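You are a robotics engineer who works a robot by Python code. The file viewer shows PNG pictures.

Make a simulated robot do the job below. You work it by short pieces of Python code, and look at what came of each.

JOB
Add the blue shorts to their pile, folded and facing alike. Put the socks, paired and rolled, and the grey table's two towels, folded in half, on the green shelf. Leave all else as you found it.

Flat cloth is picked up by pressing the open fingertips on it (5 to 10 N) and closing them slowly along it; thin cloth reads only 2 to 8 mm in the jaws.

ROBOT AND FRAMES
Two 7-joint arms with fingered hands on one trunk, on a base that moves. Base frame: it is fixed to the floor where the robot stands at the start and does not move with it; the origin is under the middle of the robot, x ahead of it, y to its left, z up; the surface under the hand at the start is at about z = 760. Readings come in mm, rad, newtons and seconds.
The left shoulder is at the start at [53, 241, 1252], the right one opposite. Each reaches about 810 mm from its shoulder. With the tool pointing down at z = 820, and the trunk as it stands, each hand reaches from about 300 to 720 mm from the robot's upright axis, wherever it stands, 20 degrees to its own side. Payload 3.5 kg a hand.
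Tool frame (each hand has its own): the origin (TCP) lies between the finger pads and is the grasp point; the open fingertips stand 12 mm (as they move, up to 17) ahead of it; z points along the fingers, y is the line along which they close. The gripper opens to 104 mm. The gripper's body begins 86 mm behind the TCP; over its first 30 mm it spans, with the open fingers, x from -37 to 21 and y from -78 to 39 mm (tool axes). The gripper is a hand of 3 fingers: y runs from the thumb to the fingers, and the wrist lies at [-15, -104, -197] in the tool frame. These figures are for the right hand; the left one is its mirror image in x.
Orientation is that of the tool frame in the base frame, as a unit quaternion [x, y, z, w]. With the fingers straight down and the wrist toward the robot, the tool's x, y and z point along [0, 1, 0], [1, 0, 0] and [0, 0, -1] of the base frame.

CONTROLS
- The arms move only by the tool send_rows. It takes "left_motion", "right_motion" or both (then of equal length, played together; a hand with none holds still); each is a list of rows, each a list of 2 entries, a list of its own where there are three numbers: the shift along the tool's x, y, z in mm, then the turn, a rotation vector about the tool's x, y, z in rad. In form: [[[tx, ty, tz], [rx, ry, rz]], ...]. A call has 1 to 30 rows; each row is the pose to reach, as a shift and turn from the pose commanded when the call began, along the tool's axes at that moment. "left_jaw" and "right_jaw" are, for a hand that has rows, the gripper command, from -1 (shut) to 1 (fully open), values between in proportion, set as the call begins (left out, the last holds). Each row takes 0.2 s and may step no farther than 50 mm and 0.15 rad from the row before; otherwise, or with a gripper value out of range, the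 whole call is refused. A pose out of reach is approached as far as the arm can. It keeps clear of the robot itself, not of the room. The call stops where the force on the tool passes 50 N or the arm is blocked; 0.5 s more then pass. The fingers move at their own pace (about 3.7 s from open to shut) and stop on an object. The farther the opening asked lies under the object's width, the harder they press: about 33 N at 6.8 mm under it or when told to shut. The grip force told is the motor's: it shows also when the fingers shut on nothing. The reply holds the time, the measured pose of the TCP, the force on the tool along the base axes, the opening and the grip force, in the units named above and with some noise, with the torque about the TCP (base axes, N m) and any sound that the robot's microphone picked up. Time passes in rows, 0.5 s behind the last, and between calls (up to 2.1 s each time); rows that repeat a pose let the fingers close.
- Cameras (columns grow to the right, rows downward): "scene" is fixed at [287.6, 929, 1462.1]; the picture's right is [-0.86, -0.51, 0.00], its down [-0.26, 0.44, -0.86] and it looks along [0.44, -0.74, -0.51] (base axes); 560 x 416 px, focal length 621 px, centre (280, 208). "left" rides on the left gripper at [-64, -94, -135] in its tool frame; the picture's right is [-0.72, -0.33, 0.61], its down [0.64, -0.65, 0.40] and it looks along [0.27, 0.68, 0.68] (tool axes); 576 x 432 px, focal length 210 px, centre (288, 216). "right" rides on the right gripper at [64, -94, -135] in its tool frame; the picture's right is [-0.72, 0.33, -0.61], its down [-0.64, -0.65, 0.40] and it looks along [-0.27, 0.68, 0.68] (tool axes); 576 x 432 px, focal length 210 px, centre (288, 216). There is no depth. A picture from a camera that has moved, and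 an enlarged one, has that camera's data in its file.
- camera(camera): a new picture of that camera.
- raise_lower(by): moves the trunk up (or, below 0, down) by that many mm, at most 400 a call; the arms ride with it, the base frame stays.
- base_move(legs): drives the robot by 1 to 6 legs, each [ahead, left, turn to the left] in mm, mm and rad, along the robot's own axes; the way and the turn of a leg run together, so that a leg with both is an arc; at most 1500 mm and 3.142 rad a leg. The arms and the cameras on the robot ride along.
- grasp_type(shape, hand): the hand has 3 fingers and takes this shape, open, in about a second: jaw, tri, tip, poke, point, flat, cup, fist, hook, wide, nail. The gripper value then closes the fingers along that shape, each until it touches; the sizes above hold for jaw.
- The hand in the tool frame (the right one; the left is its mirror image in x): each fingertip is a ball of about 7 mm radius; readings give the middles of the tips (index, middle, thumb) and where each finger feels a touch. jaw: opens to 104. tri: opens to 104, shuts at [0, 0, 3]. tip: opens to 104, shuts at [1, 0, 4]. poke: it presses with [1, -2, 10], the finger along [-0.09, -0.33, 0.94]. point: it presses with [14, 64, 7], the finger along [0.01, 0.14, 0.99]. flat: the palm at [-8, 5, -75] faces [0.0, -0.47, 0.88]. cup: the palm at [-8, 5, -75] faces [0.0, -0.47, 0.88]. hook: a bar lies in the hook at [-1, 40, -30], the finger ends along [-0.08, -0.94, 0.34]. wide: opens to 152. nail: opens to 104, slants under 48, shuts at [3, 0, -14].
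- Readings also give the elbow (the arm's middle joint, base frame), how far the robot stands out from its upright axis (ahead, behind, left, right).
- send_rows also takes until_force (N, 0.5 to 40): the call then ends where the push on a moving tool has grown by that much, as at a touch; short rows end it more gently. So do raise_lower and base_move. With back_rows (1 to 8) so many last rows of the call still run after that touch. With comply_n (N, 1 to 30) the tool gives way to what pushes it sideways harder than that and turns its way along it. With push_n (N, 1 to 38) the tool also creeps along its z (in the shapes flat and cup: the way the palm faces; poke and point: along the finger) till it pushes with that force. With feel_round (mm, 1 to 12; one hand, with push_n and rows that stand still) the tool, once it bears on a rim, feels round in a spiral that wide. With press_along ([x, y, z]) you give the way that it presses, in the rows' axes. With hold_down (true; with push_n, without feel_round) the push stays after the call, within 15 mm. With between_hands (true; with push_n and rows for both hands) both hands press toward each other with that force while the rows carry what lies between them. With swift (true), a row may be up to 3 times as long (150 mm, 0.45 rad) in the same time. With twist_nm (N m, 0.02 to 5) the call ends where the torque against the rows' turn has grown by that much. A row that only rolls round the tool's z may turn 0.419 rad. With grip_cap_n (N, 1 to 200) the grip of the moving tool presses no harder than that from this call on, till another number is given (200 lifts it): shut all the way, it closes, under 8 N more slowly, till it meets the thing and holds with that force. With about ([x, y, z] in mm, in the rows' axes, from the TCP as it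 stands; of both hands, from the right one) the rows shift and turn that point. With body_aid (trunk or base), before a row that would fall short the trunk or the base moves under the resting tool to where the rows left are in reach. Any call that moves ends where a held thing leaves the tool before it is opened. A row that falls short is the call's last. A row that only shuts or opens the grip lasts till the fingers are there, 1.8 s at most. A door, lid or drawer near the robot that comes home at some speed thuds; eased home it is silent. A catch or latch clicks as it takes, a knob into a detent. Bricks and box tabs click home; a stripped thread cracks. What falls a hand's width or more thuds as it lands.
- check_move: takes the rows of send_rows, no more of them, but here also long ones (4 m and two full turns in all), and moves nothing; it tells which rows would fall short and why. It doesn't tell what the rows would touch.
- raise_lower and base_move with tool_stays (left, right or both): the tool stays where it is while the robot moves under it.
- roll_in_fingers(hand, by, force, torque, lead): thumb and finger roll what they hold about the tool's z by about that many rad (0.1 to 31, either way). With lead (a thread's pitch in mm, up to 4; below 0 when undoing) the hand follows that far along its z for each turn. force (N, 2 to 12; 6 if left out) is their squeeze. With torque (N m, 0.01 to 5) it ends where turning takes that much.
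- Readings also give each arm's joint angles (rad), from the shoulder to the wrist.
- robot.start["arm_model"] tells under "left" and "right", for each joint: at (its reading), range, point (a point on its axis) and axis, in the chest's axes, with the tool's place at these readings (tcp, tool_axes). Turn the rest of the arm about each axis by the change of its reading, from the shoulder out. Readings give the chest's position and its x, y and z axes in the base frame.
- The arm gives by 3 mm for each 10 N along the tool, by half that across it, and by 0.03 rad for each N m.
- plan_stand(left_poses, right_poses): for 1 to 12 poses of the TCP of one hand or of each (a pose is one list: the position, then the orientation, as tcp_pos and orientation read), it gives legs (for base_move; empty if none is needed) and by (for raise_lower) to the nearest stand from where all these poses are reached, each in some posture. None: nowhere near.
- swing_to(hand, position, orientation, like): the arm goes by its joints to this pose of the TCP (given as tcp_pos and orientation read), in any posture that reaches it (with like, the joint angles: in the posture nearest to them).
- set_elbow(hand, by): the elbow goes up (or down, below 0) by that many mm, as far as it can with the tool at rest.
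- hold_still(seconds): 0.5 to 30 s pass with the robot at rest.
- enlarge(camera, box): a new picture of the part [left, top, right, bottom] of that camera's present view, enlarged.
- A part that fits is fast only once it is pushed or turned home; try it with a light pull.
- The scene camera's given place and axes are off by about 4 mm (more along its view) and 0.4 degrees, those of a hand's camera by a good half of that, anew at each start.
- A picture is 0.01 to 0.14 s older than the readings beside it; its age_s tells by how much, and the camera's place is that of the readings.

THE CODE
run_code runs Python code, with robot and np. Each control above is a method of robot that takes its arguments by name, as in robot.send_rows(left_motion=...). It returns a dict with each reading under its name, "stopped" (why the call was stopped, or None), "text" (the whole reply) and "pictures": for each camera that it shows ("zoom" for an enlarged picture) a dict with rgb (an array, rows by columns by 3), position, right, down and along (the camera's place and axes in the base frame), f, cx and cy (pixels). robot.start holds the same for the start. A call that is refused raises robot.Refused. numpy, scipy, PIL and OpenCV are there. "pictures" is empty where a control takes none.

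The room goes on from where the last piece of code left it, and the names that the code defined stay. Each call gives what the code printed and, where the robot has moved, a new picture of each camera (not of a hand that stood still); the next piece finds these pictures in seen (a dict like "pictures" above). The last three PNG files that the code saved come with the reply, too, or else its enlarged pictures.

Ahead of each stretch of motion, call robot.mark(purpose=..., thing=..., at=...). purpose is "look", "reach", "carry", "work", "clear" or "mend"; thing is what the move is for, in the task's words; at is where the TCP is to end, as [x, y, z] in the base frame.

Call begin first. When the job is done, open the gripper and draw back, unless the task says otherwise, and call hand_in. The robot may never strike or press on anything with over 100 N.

Request:
begin()

```text
The code runs in /workdir/runs/start0.
t: 0.0
left_tcp_pos: [348.7, 265.4, 913.5]
left_orientation: [0.707, 0.707, 0.0, 0.0]
left_ft_force: [0.0, 0.0, 0.0]
left_torque: [0.0, 0.0, 0.0]
left_opening: 103.6
left_finger_force: 0.1
left_shape: jaw
left_fingertips: [[-6.5, 57.9, 2.6], [10.7, 59.4, 3.6], [0.6, -58.7, 1.5]]
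left_joint angles: [-0.157, 0.532, -0.051, 2.489, 0.281, -1.517, 0.445]
left_elbow: [17.0, 392.0, 992.0]
right_tcp_pos: [565.2, -37.1, 938.6]
right_orientation: [0.708, 0.707, 0.0, -0.002]
right_ft_force: [0.0, 0.0, 0.0]
right_torque: [0.0, 0.0, 0.0]
right_opening: 103.6
right_finger_force: 0.2
right_shape: jaw
right_fingertips: [[6.2, 57.7, 2.9], [-11.7, 58.9, 4.2], [0.1, -58.5, 1.9]]
right_joint angles: [1.157, 0.262, -1.248, 1.497, 0.489, -1.41, 1.138]
right_elbow: [318.0, -292.0, 1115.0]
trunk travel left (down, up): [-348.0, 406.0]
robot x, y, heading: [-0.0, 2.6, 0.0]
stands out: [640.0, 240.0, 460.0, 360.0]
chest position: [33.2, -0.0, 1254.0]
chest axes: [[0.9957, 0.0, -0.0921], [0.0, 1.0, 0.0], [0.0921, 0.0, 0.9957]]
at 0 s; pictures: scene, right, left
```

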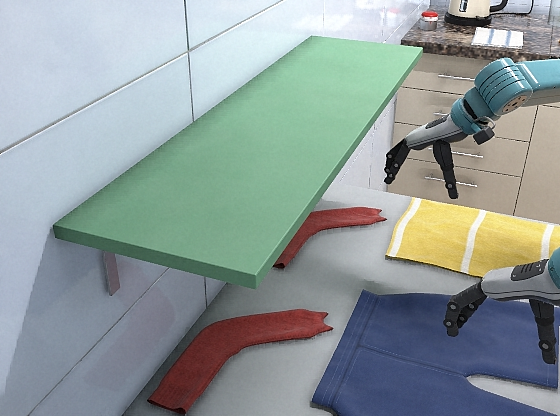

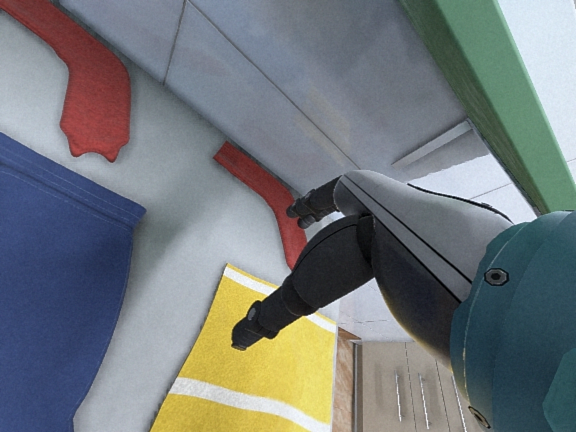

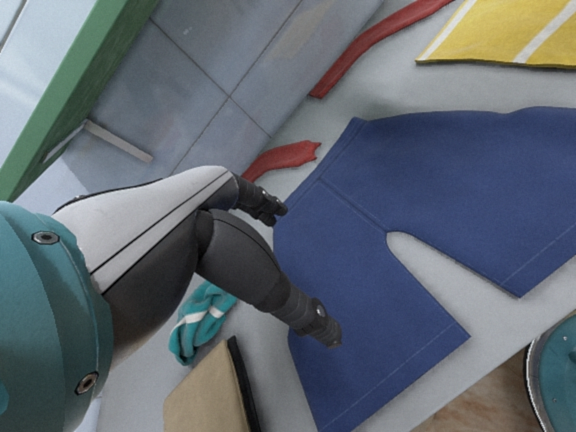

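```python
import numpy as np, json
from PIL import Image
s=robot.start
print(s.keys())
for k,v in s['pictures'].items():
    print(k,{a:(b if a!='rgb' else b.shape) for a,b in v.items()})
print(s['arm_model'])
for k,v in s['pictures'].items():
    im=Image.fromarray(v['rgb']); im=im.resize((im.width*2,im.height*2),Image.LANCZOS); im.save(f'start_{k}.png')
```

```text
dict_keys(['stopped', 'text', 't', 'left_tcp_pos', 'left_orientation', 'left_ft_force', 'left_torque', 'left_opening', 'left_finger_force', 'left_shape', 'left_fingertips', 'left_joint angles', 'left_elbow', 'right_tcp_pos', 'right_orientation', 'right_ft_force', 'right_torque', 'right_opening', 'right_finger_force', 'right_shape', 'right_fingertips', 'right_joint angles', 'right_elbow', 'trunk travel left (down, up)', 'robot x, y, heading', 'stands out', 'chest position', 'chest axes', 'pictures', 'arm_model'])
scene {'position': array([ 287.6,  929. , 1462.1]), 'right': array([-0.8614, -0.5078,  0.    ]), 'down': array([-0.2571,  0.4362, -0.8623]), 'along': array([ 0.4379, -0.7429, -0.5063]), 'f': 621.4, 'cx': 280.0, 'cy': 208.0, 'age_s': 0.097, 'rgb': (416, 560, 3)}
right {'position': array([ 471.8,   26.9, 1075.8]), 'right': array([ 0.3254, -0.7222,  0.6103]), 'down': array([-0.6573, -0.6368, -0.4031]), 'along': array([ 0.6798, -0.27  , -0.6818]), 'f': 209.9, 'cx': 288.0, 'cy': 216.0, 'age_s': 0.086, 'rgb': (432, 576, 3)}
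left {'position': array([ 254.4,  201.3, 1049.5]), 'right': array([-0.3278, -0.7191, -0.6128]), 'down': array([-0.6521,  0.6415, -0.4039]), 'along': array([ 0.6836,  0.2672, -0.6792]), 'f': 209.9, 'cx': 288.0, 'cy': 216.0, 'age_s': 0.099, 'rgb': (432, 576, 3)}
{'left': {'at': [-0.15708, 0.53163, -0.05096, 2.48971, 0.28065, -1.51739, 0.44488], 'range': [[-1.15192, 2.96706], [-0.40143, 2.56563], [-2.56563, 2.56563], [0.03491, 2.51327], [-2.86234, 2.86234], [-2.00713, 2.00713], [-3.00197, 3.00197]], 'point': [[20.0, 173.5, 0.0], [20.0, 240.5, 0.0], [7.8, 286.4, -77.0], [7.6, 392.2, -262.0], [90.3, 361.7, -230.5], [223.4, 280.4, -123.2], [260.4, 280.4, -163.9]], 'axis': [[0.0, -1.0, 0.0], [0.9877, 0.0, -0.1564], [0.1348, -0.507, 0.8513], [-0.1294, -0.8608, -0.4922], [-0.7031, 0.4296, -0.5666], [-0.318, -0.9027, -0.2899], [-0.6726, -0.0007, 0.74]], 'slides': [False, False, False, False, False, False, False], 'tcp': [345.5, 265.4, -310.1], 'tool_axes': [[-0.0005, 1.0, 0.0004], [0.9958, 0.0004, 0.0918], [0.0918, 0.0005, -0.9958]]}, 'right': {'at': [1.1568, 0.26197, -1.24808, 1.49767, 0.48922, -1.41092, 1.13778], 'range': [[-1.15192, 2.96706], [-0.40143, 2.56563], [-2.56563, 2.56563], [0.03491, 2.51327], [-2.86234, 2.86234], [-2.00713, 2.00713], [-3.00197, 3.00197]], 'point': [[20.0, -173.5, 0.0], [20.0, -240.5, 0.0], [100.0, -264.0, -35.2], [296.8, -292.3, -111.7], [358.5, -222.0, -108.7], [437.3, -52.6, -77.9], [474.1, -52.5, -118.7]], 'axis': [[0.0, -1.0, 0.0], [-0.4023, 0.0, -0.9155], [0.8843, -0.259, -0.3885], [0.3063, -0.3063, 0.9013], [0.4161, 0.8946, 0.1627], [0.6727, -0.4233, 0.6069], [0.6702, 0.0011, -0.7422]], 'slides': [False, False, False, False, False, False, False], 'tcp': [558.8, -37.1, -265.1], 'tool_axes': [[0.0022, 1.0, 0.0035], [0.9961, -0.0025, 0.0886], [0.0886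, 0.0033, -0.9961]]}}
at 0 s; pictures: start_scene.png, start_right.png, start_left.png
```

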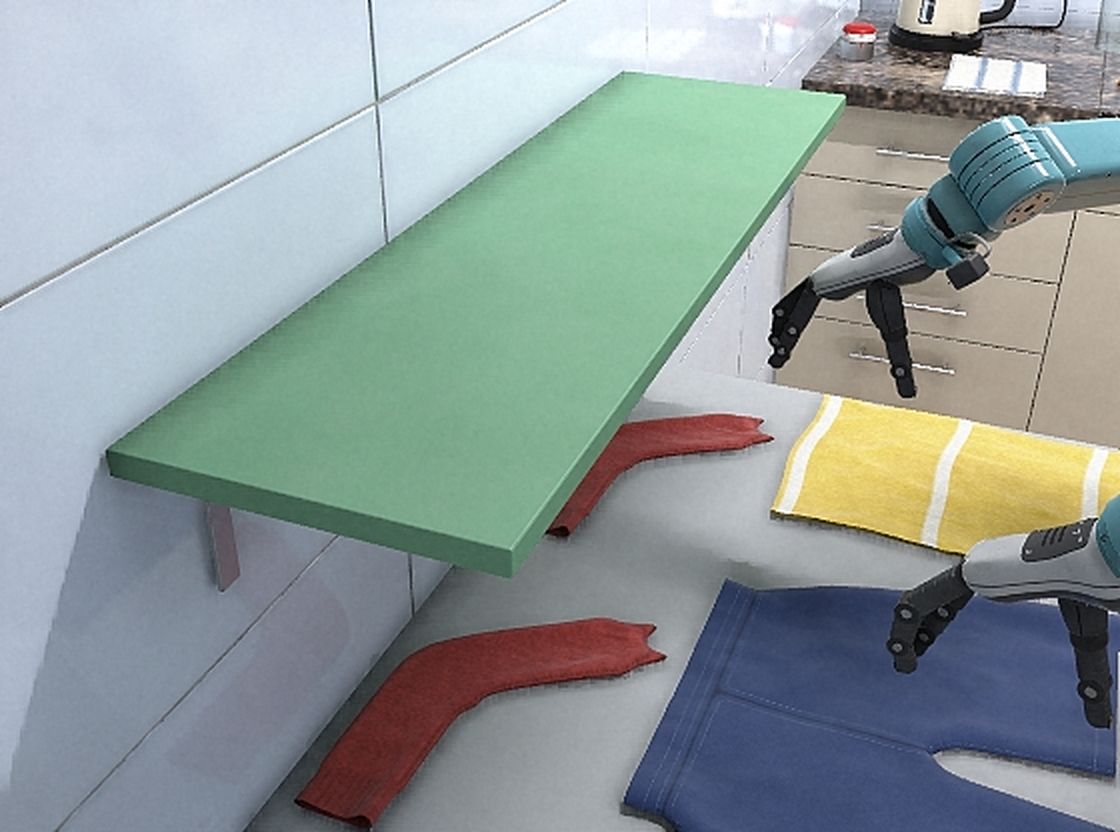

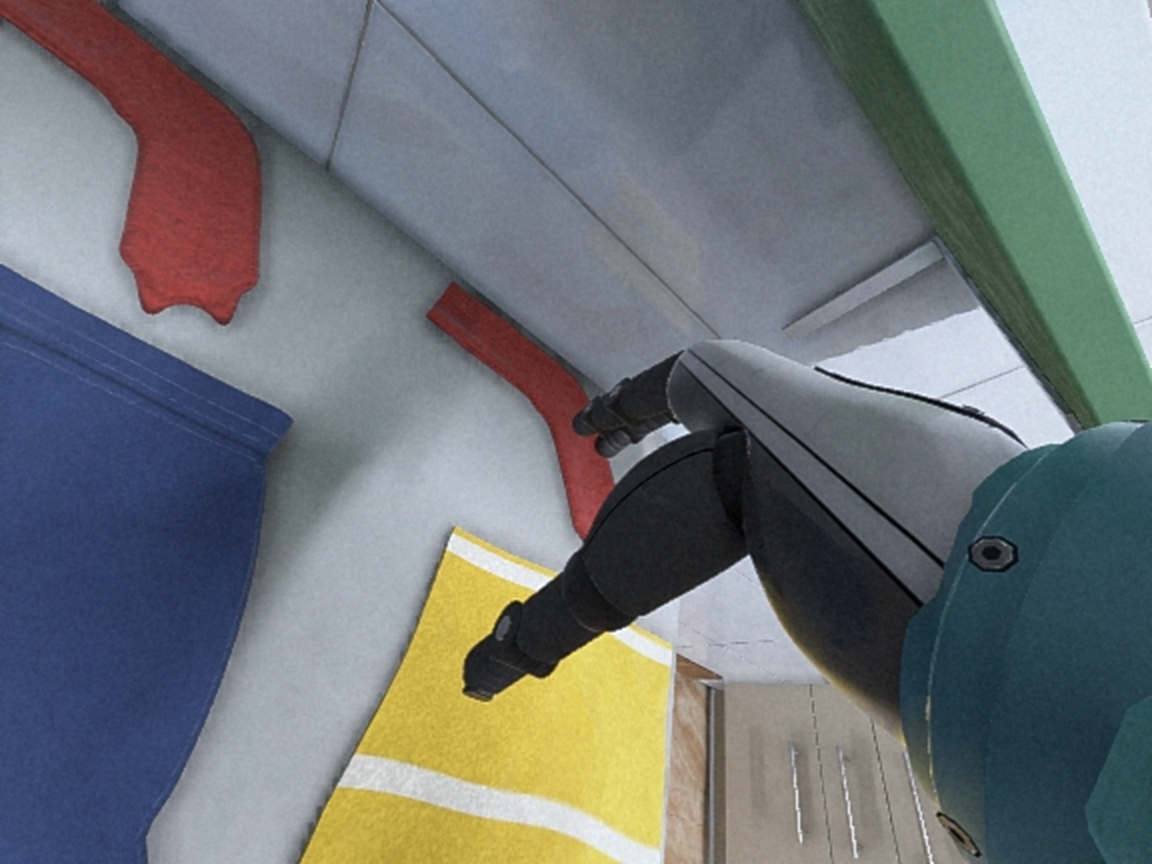

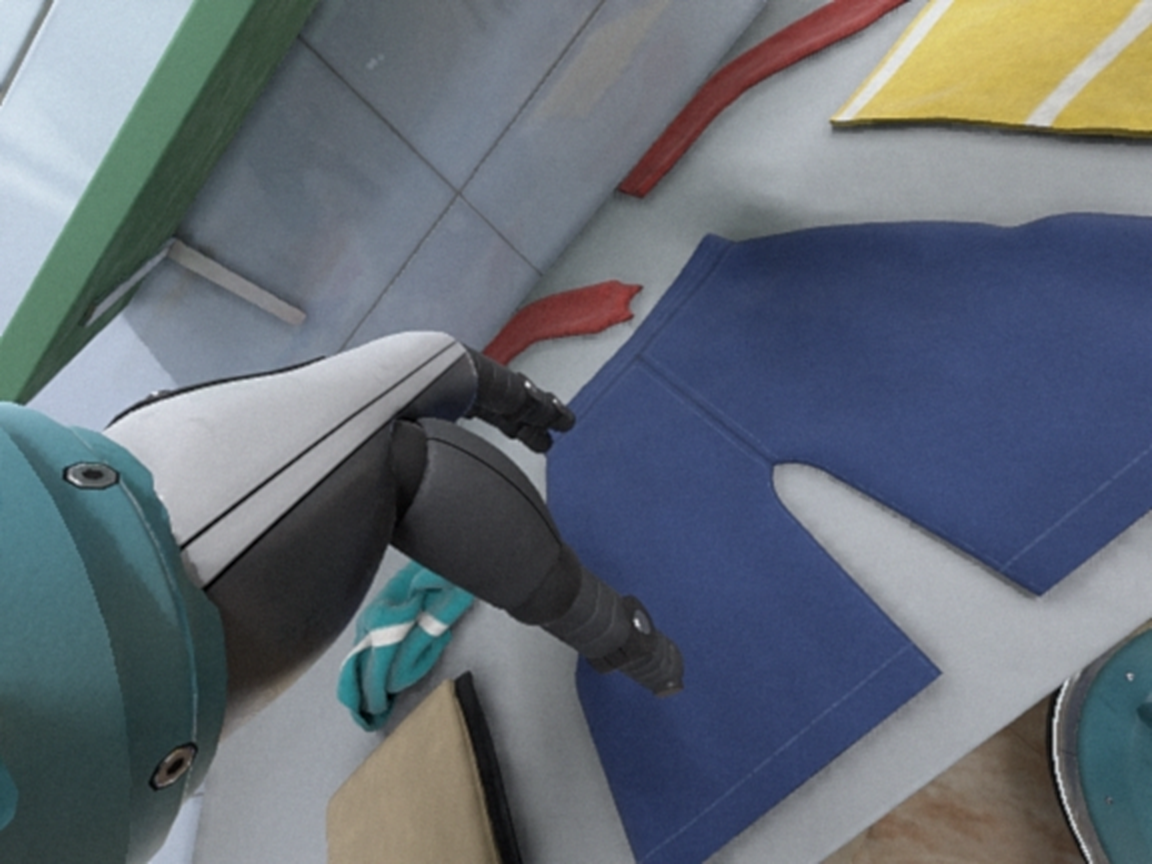

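```python
import cv2
from PIL import ImageDraw
from scipy.spatial.transform import Rotation as Rot
def ray(p,u,v):
    d=np.array(p['along'])+np.array(p['right'])*(u-p['cx'])/p['f']+np.array(p['down'])*(v-p['cy'])/p['f']
    return np.array(p['position'],float),d/np.linalg.norm(d)
def onz(p,u,v,z=760):
    o,d=ray(p,u,v); return o+d*(z-o[2])/d[2]
def proj(p,X):
    X=np.array(X,float)-np.array(p['position'])
    a=X@np.array(p['along'])
    return np.stack([p['cx']+p['f']*(X@np.array(p['right']))/a,p['cy']+p['f']*(X@np.array(p['down']))/a],-1),a
def tri(obs):
    A=np.zeros((3,3));b=np.zeros(3)
    rs=[ray(p,u,v) for p,u,v in obs]
    for o,d in rs:
        M=np.eye(3)-np.outer(d,d);A+=M;b+=M@o
    X=np.linalg.solve(A,b)
    return X,[round(float(np.linalg.norm(np.cross(X-o,d))),1) for o,d in rs]
def ortho(p,z=760,xr=(100,1000),yr=(-600,1100),sc=0.8,grid=100,name=None):
    # picture: up = +x, left = +y
    H=int((xr[1]-xr[0])*sc);W=int((yr[1]-yr[0])*sc)
    xs=xr[1]-(np.arange(H)+.5)/sc; ys=yr[1]-(np.arange(W)+.5)/sc
    X=np.stack(list(np.meshgrid(xs,ys,indexing='ij'))+[np.full((H,W),z)],-1)
    uv,a=proj(p,X)
    uv=uv-0.5
    uv[a<1]=-100
    out=cv2.remap(p['rgb'],uv[...,0].astype(np.float32),uv[...,1].astype(np.float32),cv2.INTER_CUBIC)
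    im=Image.fromarray(out);d=ImageDraw.Draw(im,'RGBA')
    if grid:
        for x in range(int(np.ceil(xr[0]/grid)*grid),int(xr[1])+1,grid):
            r=(xr[1]-x)*sc;d.line([(0,r),(W,r)],fill=(255,255,255,70));d.text((2,r-11),f'x{x}',fill=(255,0,255,255))
        for y in range(int(np.ceil(yr[0]/grid)*grid),int(yr[1])+1,grid):
            c=(yr[1]-y)*sc;d.line([(c,0),(c,H)],fill=(255,255,255,70));d.text((c+2,2),f'y{y}',fill=(255,0,255,255))
    if name: im.save(name)
    return im
P=robot.start['pictures']
for k in P: ortho(P[k],name=f'o_{k}.png')
```

```text
at 0 s; pictures: o_scene.png, o_right.png, o_left.png
```

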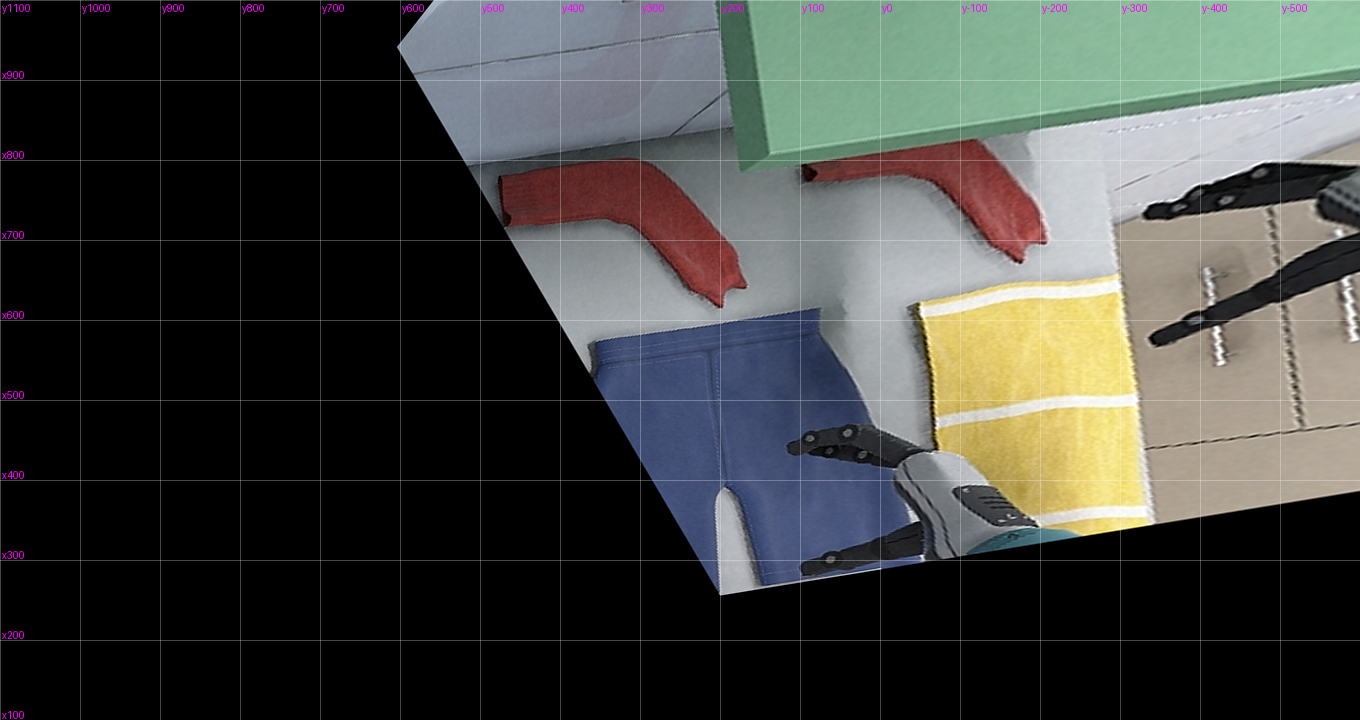

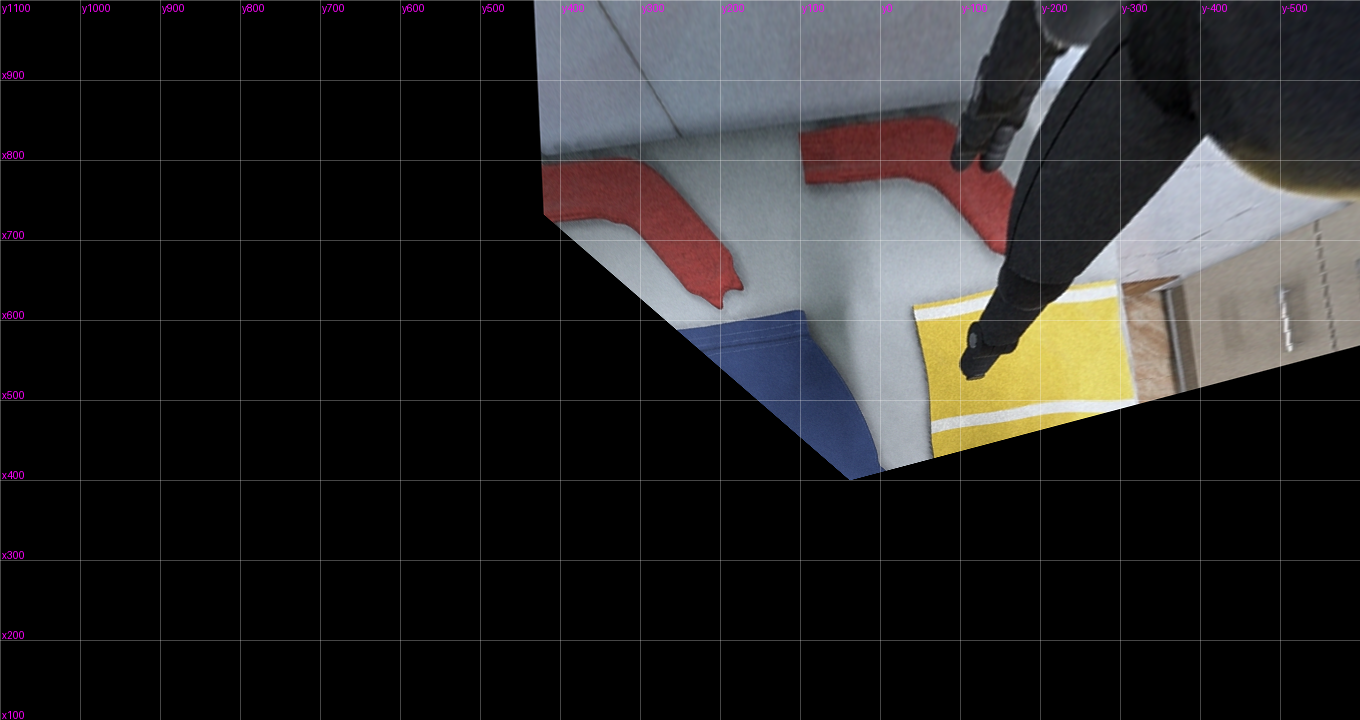

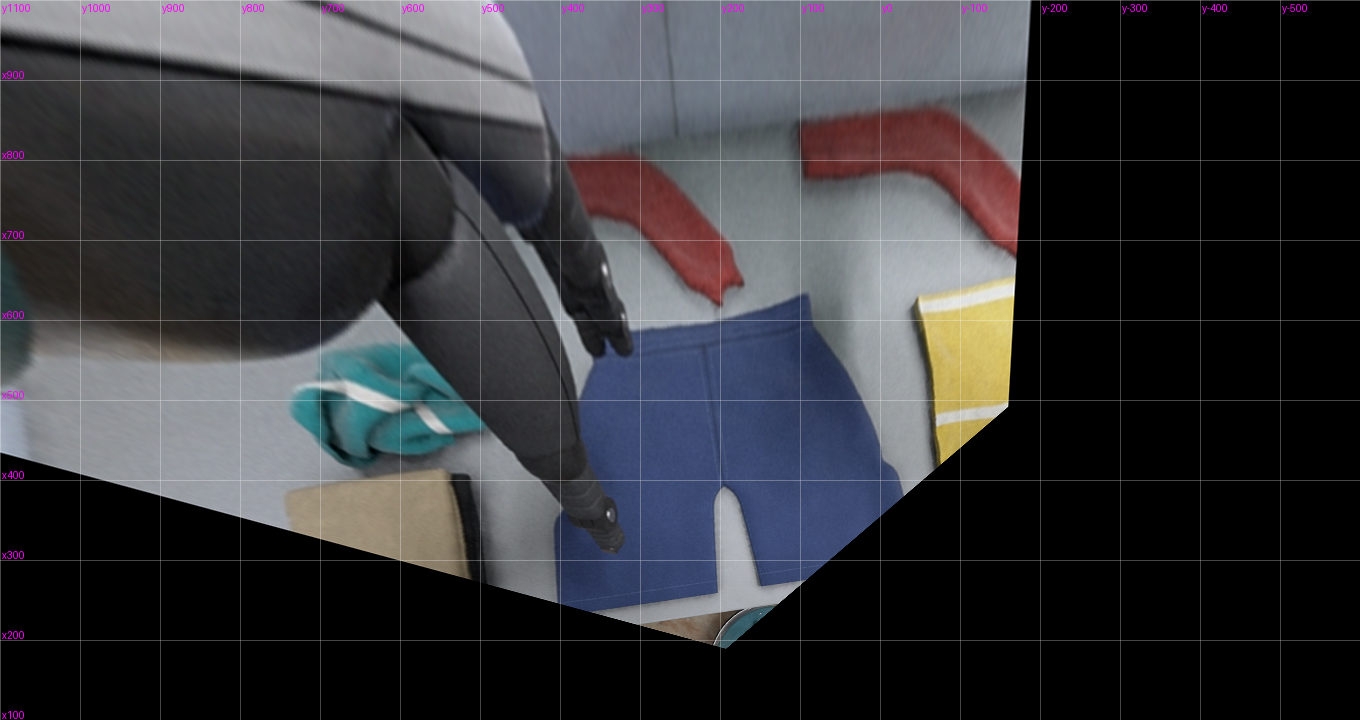

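```python
def zoom(cam,box,name):
    r=robot.enlarge(camera=cam,box=box); p=r['pictures']['zoom']
    Image.fromarray(p['rgb']).save(name); return p
z1=zoom('left',[130,260,330,432],'z1.png')
z2=zoom('scene',[130,250,350,416],'z2.png')
z3=zoom('scene',[260,170,460,320],'z3.png')
print(z1['rgb'].shape,z1['f'])
# wall
w=[onz(P['scene'],125,414),onz(P['scene'],226,284),onz(P['right'],165,85),onz(P['right'],229,137),onz(P['left'],271,137),onz(P['left'],380,3)]
for a in w: print(a.round())
```

```text
(432, 576, 3) 527.2
[791. 511. 760.]
[840. 188. 760.]
[832. 248. 760.]
[848. 105. 760.]
[834. 252. 760.]
[ 901. -175.  760.]
at 0 s; pictures: z1.png, z2.png, z3.png
```

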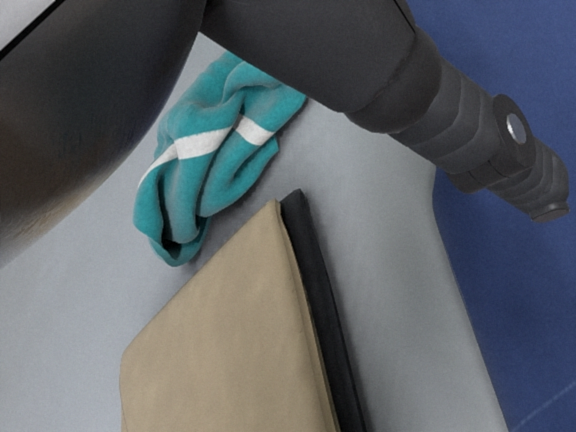

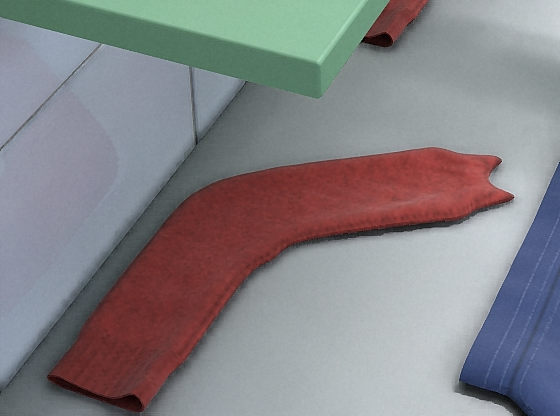

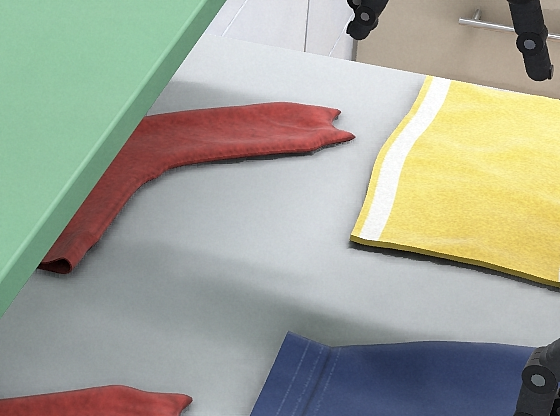

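```python
TH=np.radians(8.0)
U=np.array([np.cos(TH),np.sin(TH),0]);V=np.array([-np.sin(TH),np.cos(TH),0]);Z=np.array([0,0,1.])
def T(X): X=np.array(X,float); return np.array([X@U,X@V,X[2]])
def B(t): return t[0]*U+t[1]*V+t[2]*Z
for a in w: print(T(a).round())
def onu(p,u,v,uu):
    o,d=ray(p,u,v); return o+d*(uu-o@U)/(d@U)
S=P['scene']
a=onu(S,53.5,226,857);b=onu(S,311.5,36,857);print('back',T(a).round(),T(b).round())
zz=(a[2]+b[2])/2
for q in [(256,275),(423,48),(53.5,226),(311.5,36)]: print(T(onz(S,*q,zz)).round())
print('edge',T(onz(P['left'],412,432)).round(),T(onz(P['left'],530,341)).round())
print('right end',T(onz(S,335,183)).round(),T(onz(S,555,221)).round())
def orthoT(p,z=760,ur=(150,950),vr=(-550,1050),sc=0.85,grid=100,name=None):
    H=int((ur[1]-ur[0])*sc);W=int((vr[1]-vr[0])*sc)
    xs=ur[1]-(np.arange(H)+.5)/sc; ys=vr[1]-(np.arange(W)+.5)/sc
    a_,b_=np.meshgrid(xs,ys,indexing='ij')
    X=a_[...,None]*U+b_[...,None]*V+z*Z
    uv,a=proj(p,X); uv=uv-0.5; uv[a<1]=-100
    out=cv2.remap(p['rgb'],uv[...,0].astype(np.float32),uv[...,1].astype(np.float32),cv2.INTER_CUBIC)
    im=Image.fromarray(out);d=ImageDraw.Draw(im,'RGBA')
    if grid:
        for x in range(int(np.ceil(ur[0]/grid)*grid),int(ur[1])+1,grid):
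            r=(ur[1]-x)*sc;d.line([(0,r),(W,r)],fill=(255,255,255,70));d.text((2,r-11),f'u{x}',fill=(255,0,255,255))
        for y in range(int(np.ceil(vr[0]/grid)*grid),int(vr[1])+1,grid):
            c=(vr[1]-y)*sc;d.line([(c,0),(c,H)],fill=(255,255,255,70));d.text((c+2,2),f'v{y}',fill=(255,0,255,255))
    if name: im.save(name)
    return im
for k in P: orthoT(P[k],z=763,name=f'o_{k}.png',ur=(200,900),vr=(-500,800),sc=1.0,grid=50)
```

```text
[854. 396. 760.]
[858.  70. 760.]
[859. 129. 760.]
[854. -14. 760.]
[861. 134. 760.]
[ 868. -299.  760.]
back [ 857.  449. 1106.] [ 857. -362. 1110.]
[ 618.  448. 1108.]
[ 623. -371. 1108.]
[ 854.  452. 1108.]
[ 860. -370. 1108.]
edge [258. 268. 760.] [261. 134. 760.]
right end [ 796. -384.  760.] [ 304. -401.  760.]
at 0 s; pictures: o_scene.png, o_right.png, o_left.png
```

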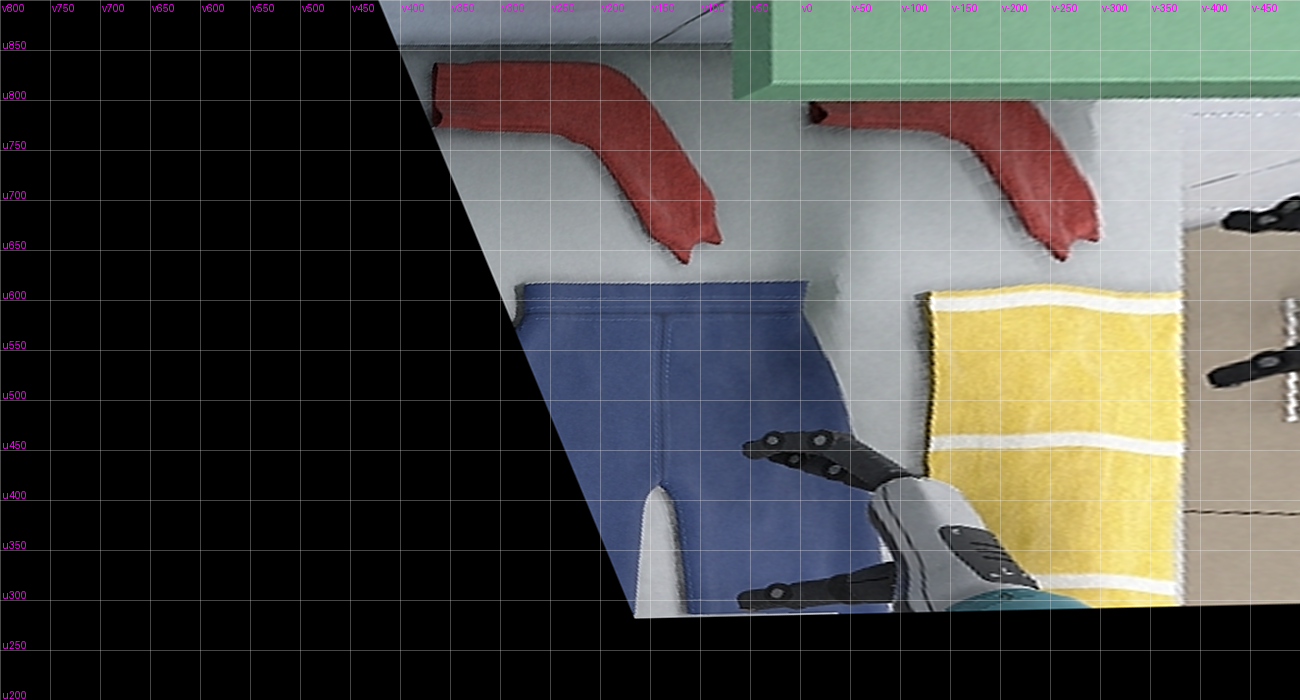

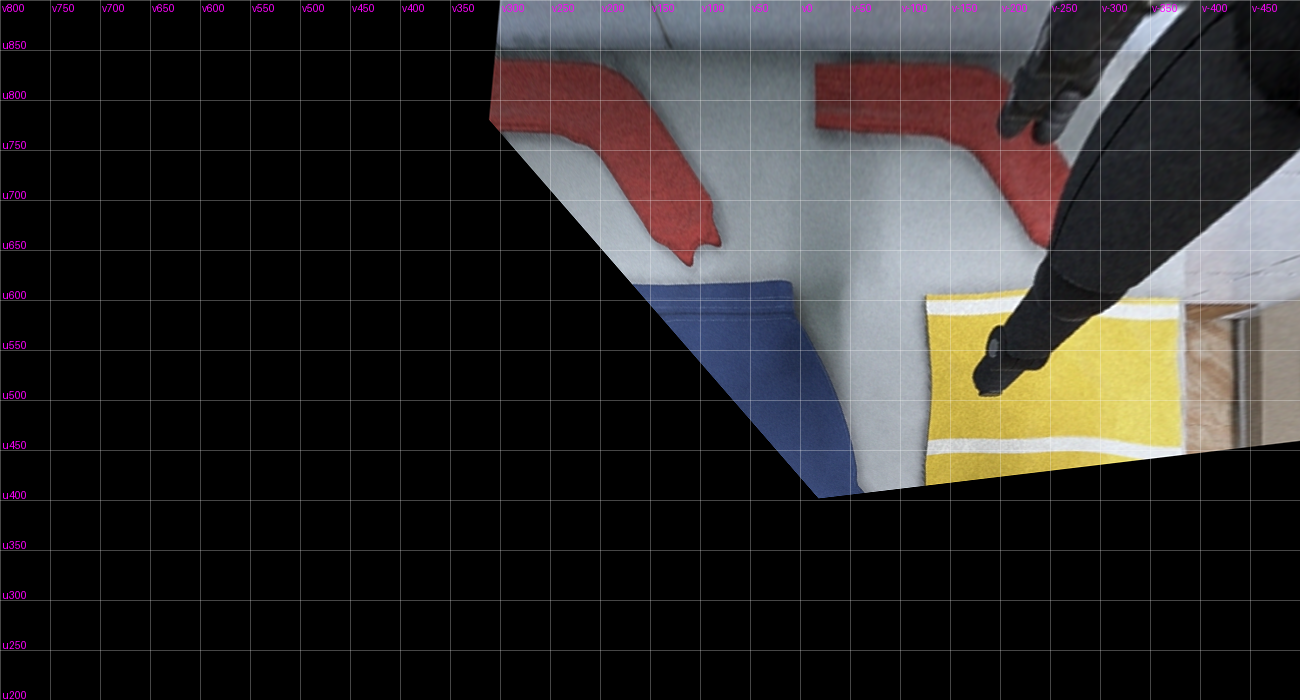

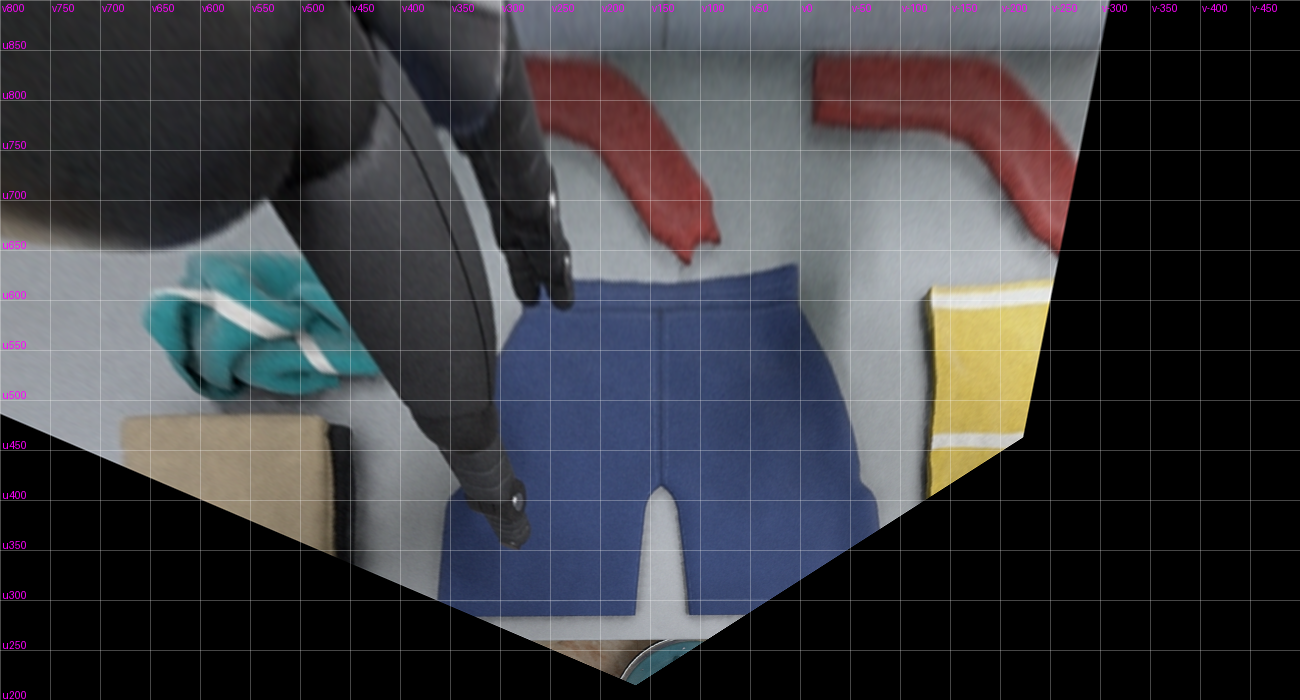

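```python
last=robot.start
def brief(r):
    print('t',r.get('t'),'stopped:',r.get('stopped'))
    for h in ('left','right'):
        if h+'_tcp_pos' in r:
            Rm=Rot.from_quat(r[h+'_orientation']).as_matrix()
            f=np.array(r[h+'_ft_force'])
            print(' ',h,'T',T(r[h+'_tcp_pos']).round(1),'z',T(Rm[:,2]).round(2),'y',T(Rm[:,1]).round(2),'F',T(f).round(1),'open',r[h+'_opening'],'grip',r[h+'_finger_force'],'elbow',T(r[h+'_elbow']).round(),'q',np.round(r[h+'_joint angles'],2))
    for l in r['text'].split('\n'):
        if any(w in l for w in ('sound','touch','short','heard')): print('  >',l)
def drive(u,v,hd=TH,**kw):
    global last
    x,y,h=last['robot x, y, heading']
    D=B([u,v,0])[:2]-np.array([x,y]); c,s_=np.cos(h),np.sin(h)
    D=np.array([c*D[0]+s_*D[1],-s_*D[0]+c*D[1]]); th=hd-h
    if abs(th)>1e-4:
        M=np.array([[np.sin(th),-(1-np.cos(th))],[1-np.cos(th),np.sin(th)]])/th; D=np.linalg.solve(M,D)
    last=robot.base_move(legs=[[float(D[0]),float(D[1]),float(th)]],**kw); brief(last)
    b=last['robot x, y, heading']; print('  base',T([b[0],b[1],0]).round(),np.degrees(b[2]).round(1))
    return last
robot.mark(purpose='reach',thing='blue shorts',at=B([545,113,938]).tolist())
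r=drive(-20,150)
print(r['text'])
```

```text
t 1.7 stopped: None
  left T [328.4 412.9 913.3] z [ 0.  0. -1.] y [1. 0. 0.] F [ 0.2 -0.7 -0.2] open 103.6 grip 0.0 elbow [ -4. 540. 992.] q [-0.16  0.53 -0.05  2.49  0.28 -1.52  0.44]
  right T [544.7 110.3 938.8] z [-0.  0. -1.] y [ 1. -0. -0.] F [ 1.3  0.3 -0.4] open 103.6 grip 0.0 elbow [ 298. -145. 1116.] q [ 1.16  0.26 -1.25  1.5   0.49 -1.41  1.14]
  base [-21. 148.   0.] 8.0
t: 1.7
left_tcp_pos: [267.7, 454.6, 913.3]
left_orientation: [0.656, 0.755, 0.0, 0.0]
left_ft_force: [0.3, -0.7, -0.2]
left_torque: [0.1, 0.03, 0.05]
left_opening: 103.6
left_finger_force: 0.0
left_shape: jaw
left_fingertips: [[-6.5, 57.9, 2.6], [10.7, 59.4, 3.6], [0.6, -58.7, 1.5]]
left_joint angles: [-0.157, 0.532, -0.051, 2.489, 0.281, -1.517, 0.445]
left_elbow: [-79.0, 534.0, 992.0]
right_tcp_pos: [524.1, 185.0, 938.8]
right_orientation: [0.657, 0.754, 0.0, -0.002]
right_ft_force: [1.2, 0.5, -0.4]
right_torque: [-0.03, 0.16, -0.01]
right_opening: 103.6
right_finger_force: 0.0
right_shape: jaw
right_fingertips: [[6.2, 57.7, 2.9], [-11.7, 58.9, 4.2], [0.1, -58.5, 1.9]]
right_joint angles: [1.157, 0.262, -1.248, 1.497, 0.489, -1.41, 1.138]
right_elbow: [315.0, -102.0, 1116.0]
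trunk travel left (down, up): [-348.0, 406.0]
robot x, y, heading: [-40.9, 143.4, 0.14]
stands out: [640.0, 240.0, 460.0, 360.0]
chest position: [-8.1, 148.1, 1254.0]
chest axes: [[0.9861, 0.138, -0.092], [-0.1387, 0.9903, -0.0006], [0.091, 0.0133, 0.9958]]
at 2 s; pictures: scene, right, left
```

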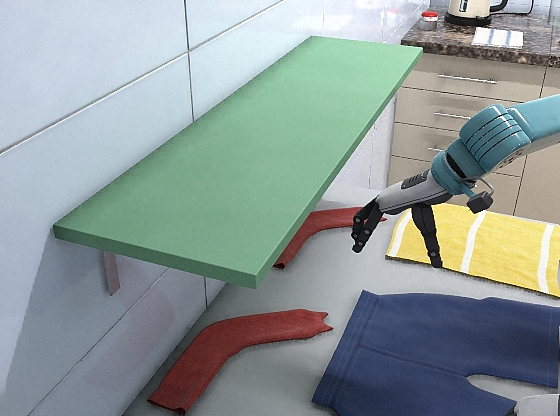

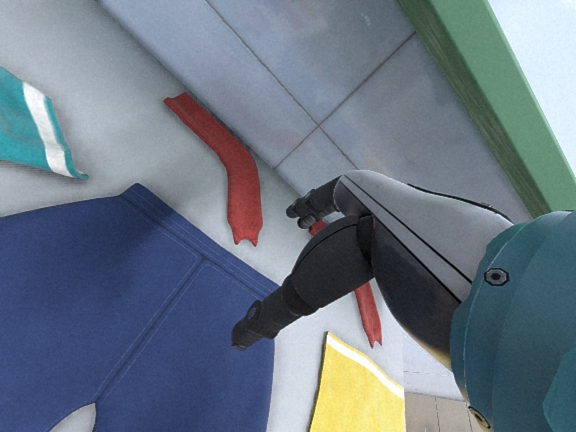

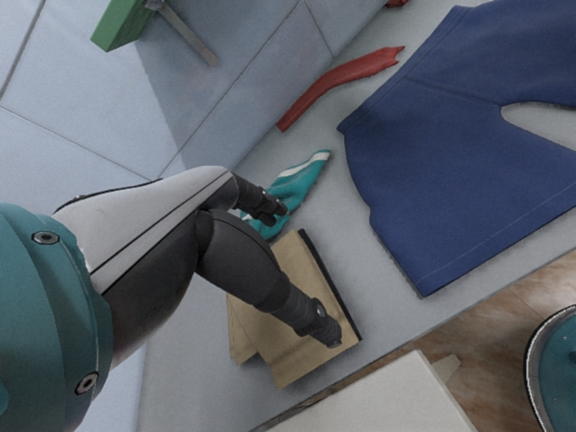

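```python
P1=dict(seen)
z1=zoom('left',[190,215,410,400],'z1.png')
z2=zoom('left',[260,280,576,432],'z2.png')
orthoT(P1['left'],z=775,name='o_left.png',ur=(100,900),vr=(0,1100),sc=1.1,grid=50)
```

```text
at 2 s; pictures: z1.png, z2.png, o_left.png
```

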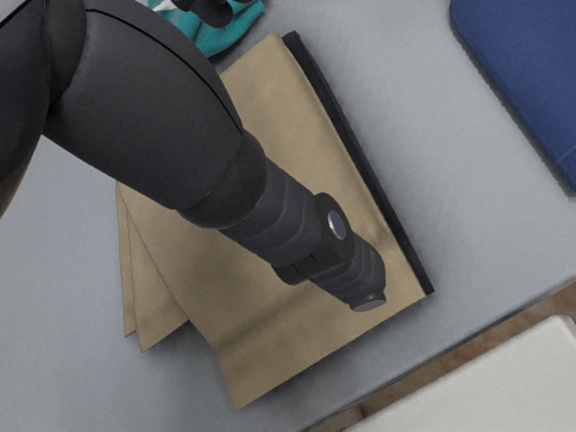

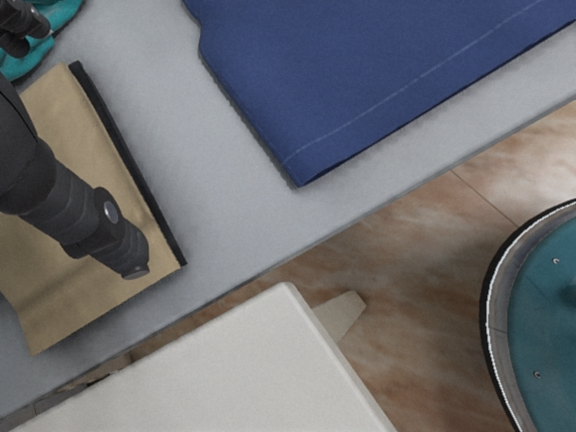

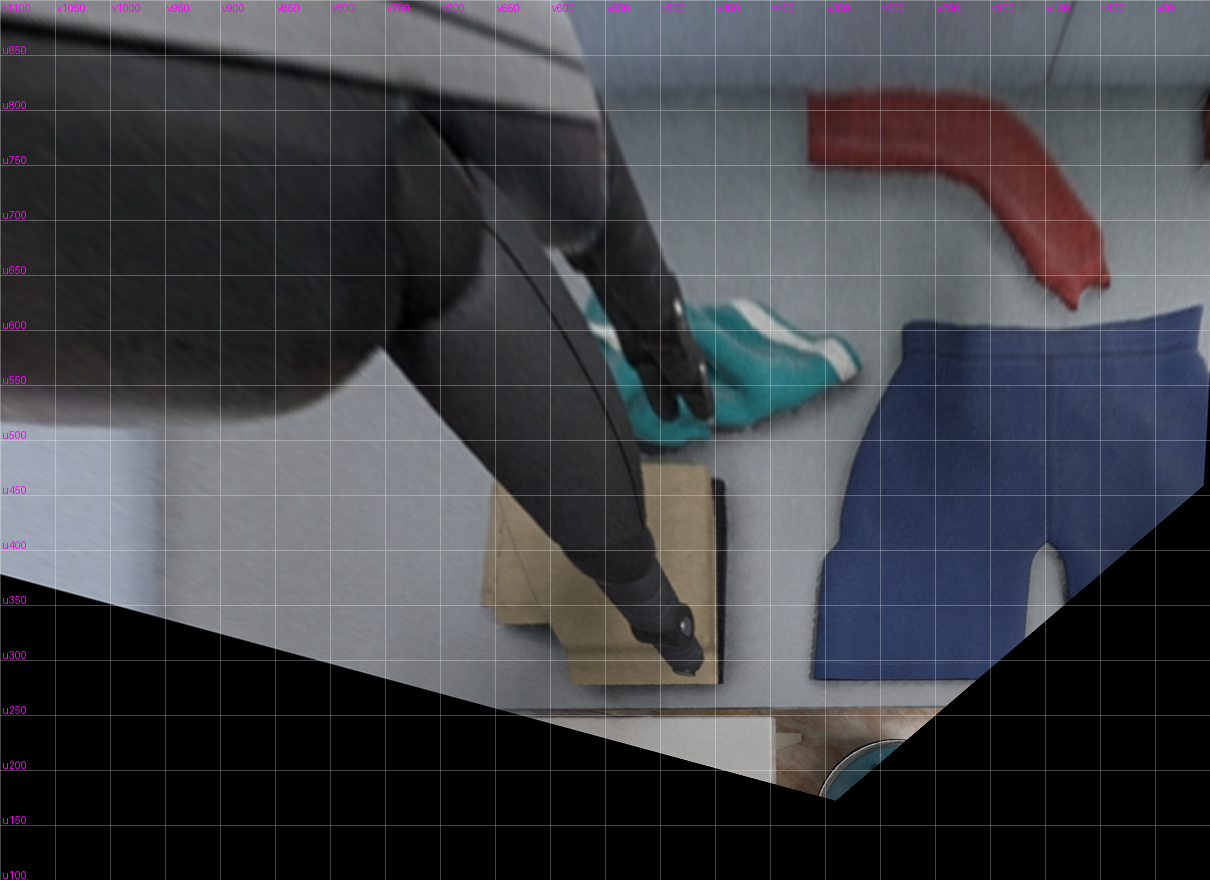

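```python
from scipy.interpolate import CubicSpline, PchipInterpolator
from scipy.spatial.transform import RotationSpline, Slerp
R0=Rot.from_matrix(np.array([[0,1,0],[1,0,0],[0,0,-1.]]).T)
RT=Rot.from_rotvec([0,0,TH])
def ori(yaw=0,tilt=0,tdir=None):
    """tool down, closing line (thumb->fingers) at yaw deg from +u; z leaned by tilt deg toward heading tdir"""
    if tdir is None: tdir=yaw
    a=np.radians(tdir); d=np.array([np.cos(a),np.sin(a),0])
    ax=np.cross([0,0,-1.],d)
    return RT*Rot.from_rotvec(ax*np.radians(tilt))*Rot.from_rotvec([0,0,np.radians(yaw)])*R0
def cur(h): return T(last[h+'_tcp_pos']),Rot.from_quat(last[h+'_orientation'])
def torows(h,poses):
    p0,r0=cur(h); ri=r0.inv()
    return [[ri.apply(B(np.array(p,float)-p0)).round(2).tolist(),(ri*r).as_rotvec().round(4).tolist()] for p,r in poses]
def J(o): return float(np.clip(o/52.-1,-1,1))
def chk(left=None,right=None):
    kw={}
    if left: kw['left_motion']=torows('left',left)
    if right: kw['right_motion']=torows('right',right)
    r=robot.check_move(**kw); print(r['text']); return r
def P7(p,r): return B(p).tolist()+r.as_quat().tolist()
def stand(left=None,right=None):
    kw={}
    if left: kw['left_poses']=[P7(*a) for a in left]
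    if right: kw['right_poses']=[P7(*a) for a in right]
    r=robot.plan_stand(**kw); print(r['text']); return r
def arc(u,v0,vc,yaw,n=6,k=0.95,z0=778):
    R_=vc-v0
    return [((u,vc-R_*np.cos(a),z0+k*abs(R_)*np.sin(a)),ori(yaw)) for a in np.linspace(0,np.pi,n)]
for yl,yr in [(-90,90),(-70,60),(-50,30)]:
    print('--- left hem, right waist',yl,yr)
    L=arc(308,-45,138.5,yl);Rr=arc(595,45,138.5,yr)
    chk(L,Rr); stand(L,Rr)
    print('--- left waist, right hem')
    L=arc(595,45,138.5,-yr);Rr=arc(308,-45,138.5,-yl)
    chk(L,Rr); stand(L,Rr)
```

```text
--- left hem, right waist -90 90
right hand would fall short: row 1, 2, 3, 4, 5, 6 (row 1: the arm is stretched; short by 41.0 mm and 0.349 rad; the last pose is in reach with the trunk moved by -250.0 mm; with body_aid the robot looks for a place from which the rows are in reach)
left fingertips at the last pose, as now bent (base frame): [[262.0, 303.0, 775.0], [279.0, 304.0, 774.0], [252.0, 420.0, 776.0]]
right fingertips at the last pose, as now bent (base frame): [[543.0, 369.0, 775.0], [560.0, 372.0, 774.0], [565.0, 254.0, 776.0]]
legs: [[0.0, -225.0, 0.0], [0.0, 0.0, 0.524]]
by: -300.0
--- left waist, right hem
left hand would fall short: row 1, 2, 3, 4, 5, 6 (row 1: the arm is stretched; short by 88.0 mm and 0.279 rad; the last pose is in reach with the trunk moved by -200.0 mm; with body_aid the robot looks for a place from which the rows are in reach)
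left fingertips at the last pose, as now bent (base frame): [[559.0, 254.0, 775.0], [576.0, 255.0, 774.0], [549.0, 370.0, 776.0]]
right fingertips at the last pose, as now bent (base frame): [[246.0, 418.0, 775.0], [263.0, 421.0, 774.0], [268.0, 303.0, 776.0]]
legs: [[0.0, 150.0, 0.0], [0.0, 0.0, -0.524]]
by: -200.0
--- left hem, right waist -70 60
right hand would fall short: row 1, 2, 5, 6 (row 1: the arm is stretched; short by 9.0 mm and 0.052 rad; the last pose is in reach with the trunk moved by -200.0 mm; with body_aid the robot looks for a place from which the rows are in reach)
left fingertips at the last pose, as now bent (base frame): [[282.0, 307.0, 775.0], [298.0, 314.0, 774.0], [233.0, 413.0, 776.0]]
right fingertips at the last pose, as now bent (base frame): [[573.0, 368.0, 775.0], [589.0, 363.0, 774.0], [535.0, 257.0, 776.0]]
legs: [[0.0, -75.0, 0.0], [0.0, 0.0, 0.524]]
by: -100.0
--- left waist, right hem
left hand would fall short: row 1, 2, 3, 6 (row 1: the arm is stretched; short by 58.0 mm and 0.122 rad; the last pose is in reach with the trunk moved by -100.0 mm; with body_aid the robot looks for a place from which the rows are in reach)
left fingertips at the last pose, as now bent (base frame): [[588.0, 263.0, 775.0], [602.0, 272.0, 774.0], [521.0, 359.0, 776.0]]
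right fingertips at the last pose, as now bent (base frame): [[267.0, 419.0, 775.0], [283.0, 417.0, 774.0], [248.0, 304.0, 776.0]]
legs: [[-75.0, 0.0, 0.0], [0.0, 0.0, -0.262]]
by: -300.0
--- left hem, right waist -50 30
right hand would fall short: row 6 (row 6: the arm is stretched; short by 53.0 mm and 0.0 rad; the last pose is in reach with the trunk moved by -150.0 mm; with body_aid the robot looks for a place from which the rows are in reach)
left fingertips at the last pose, as now bent (base frame): [[299.0, 318.0, 775.0], [311.0, 330.0, 774.0], [216.0, 401.0, 776.0]]
right fingertips at the last pose, as now bent (base frame): [[599.0, 353.0, 775.0], [610.0, 340.0, 774.0], [510.0, 276.0, 776.0]]
legs: [[-75.0, -225.0, 0.0], [0.0, 0.0, 0.524]]
by: -300.0
--- left waist, right hem
left hand would fall short: row 1, 2 (row 1: the arm is stretched; short by 40.0 mm and 0.035 rad; another posture of the arm reaches the last pose; with body_aid the robot looks for a place from which the rows are in reach)
left fingertips at the last pose, as now bent (base frame): [[608.0, 285.0, 775.0], [616.0, 300.0, 774.0], [502.0, 334.0, 776.0]]
right fingertips at the last pose, as now bent (base frame): [[286.0, 414.0, 775.0], [301.0, 406.0, 774.0], [229.0, 311.0, 776.0]]
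legs: [[-75.0, 75.0, 0.0], [0.0, 0.0, -0.262]]
by: -200.0
at 2 s; pictures: scene
```

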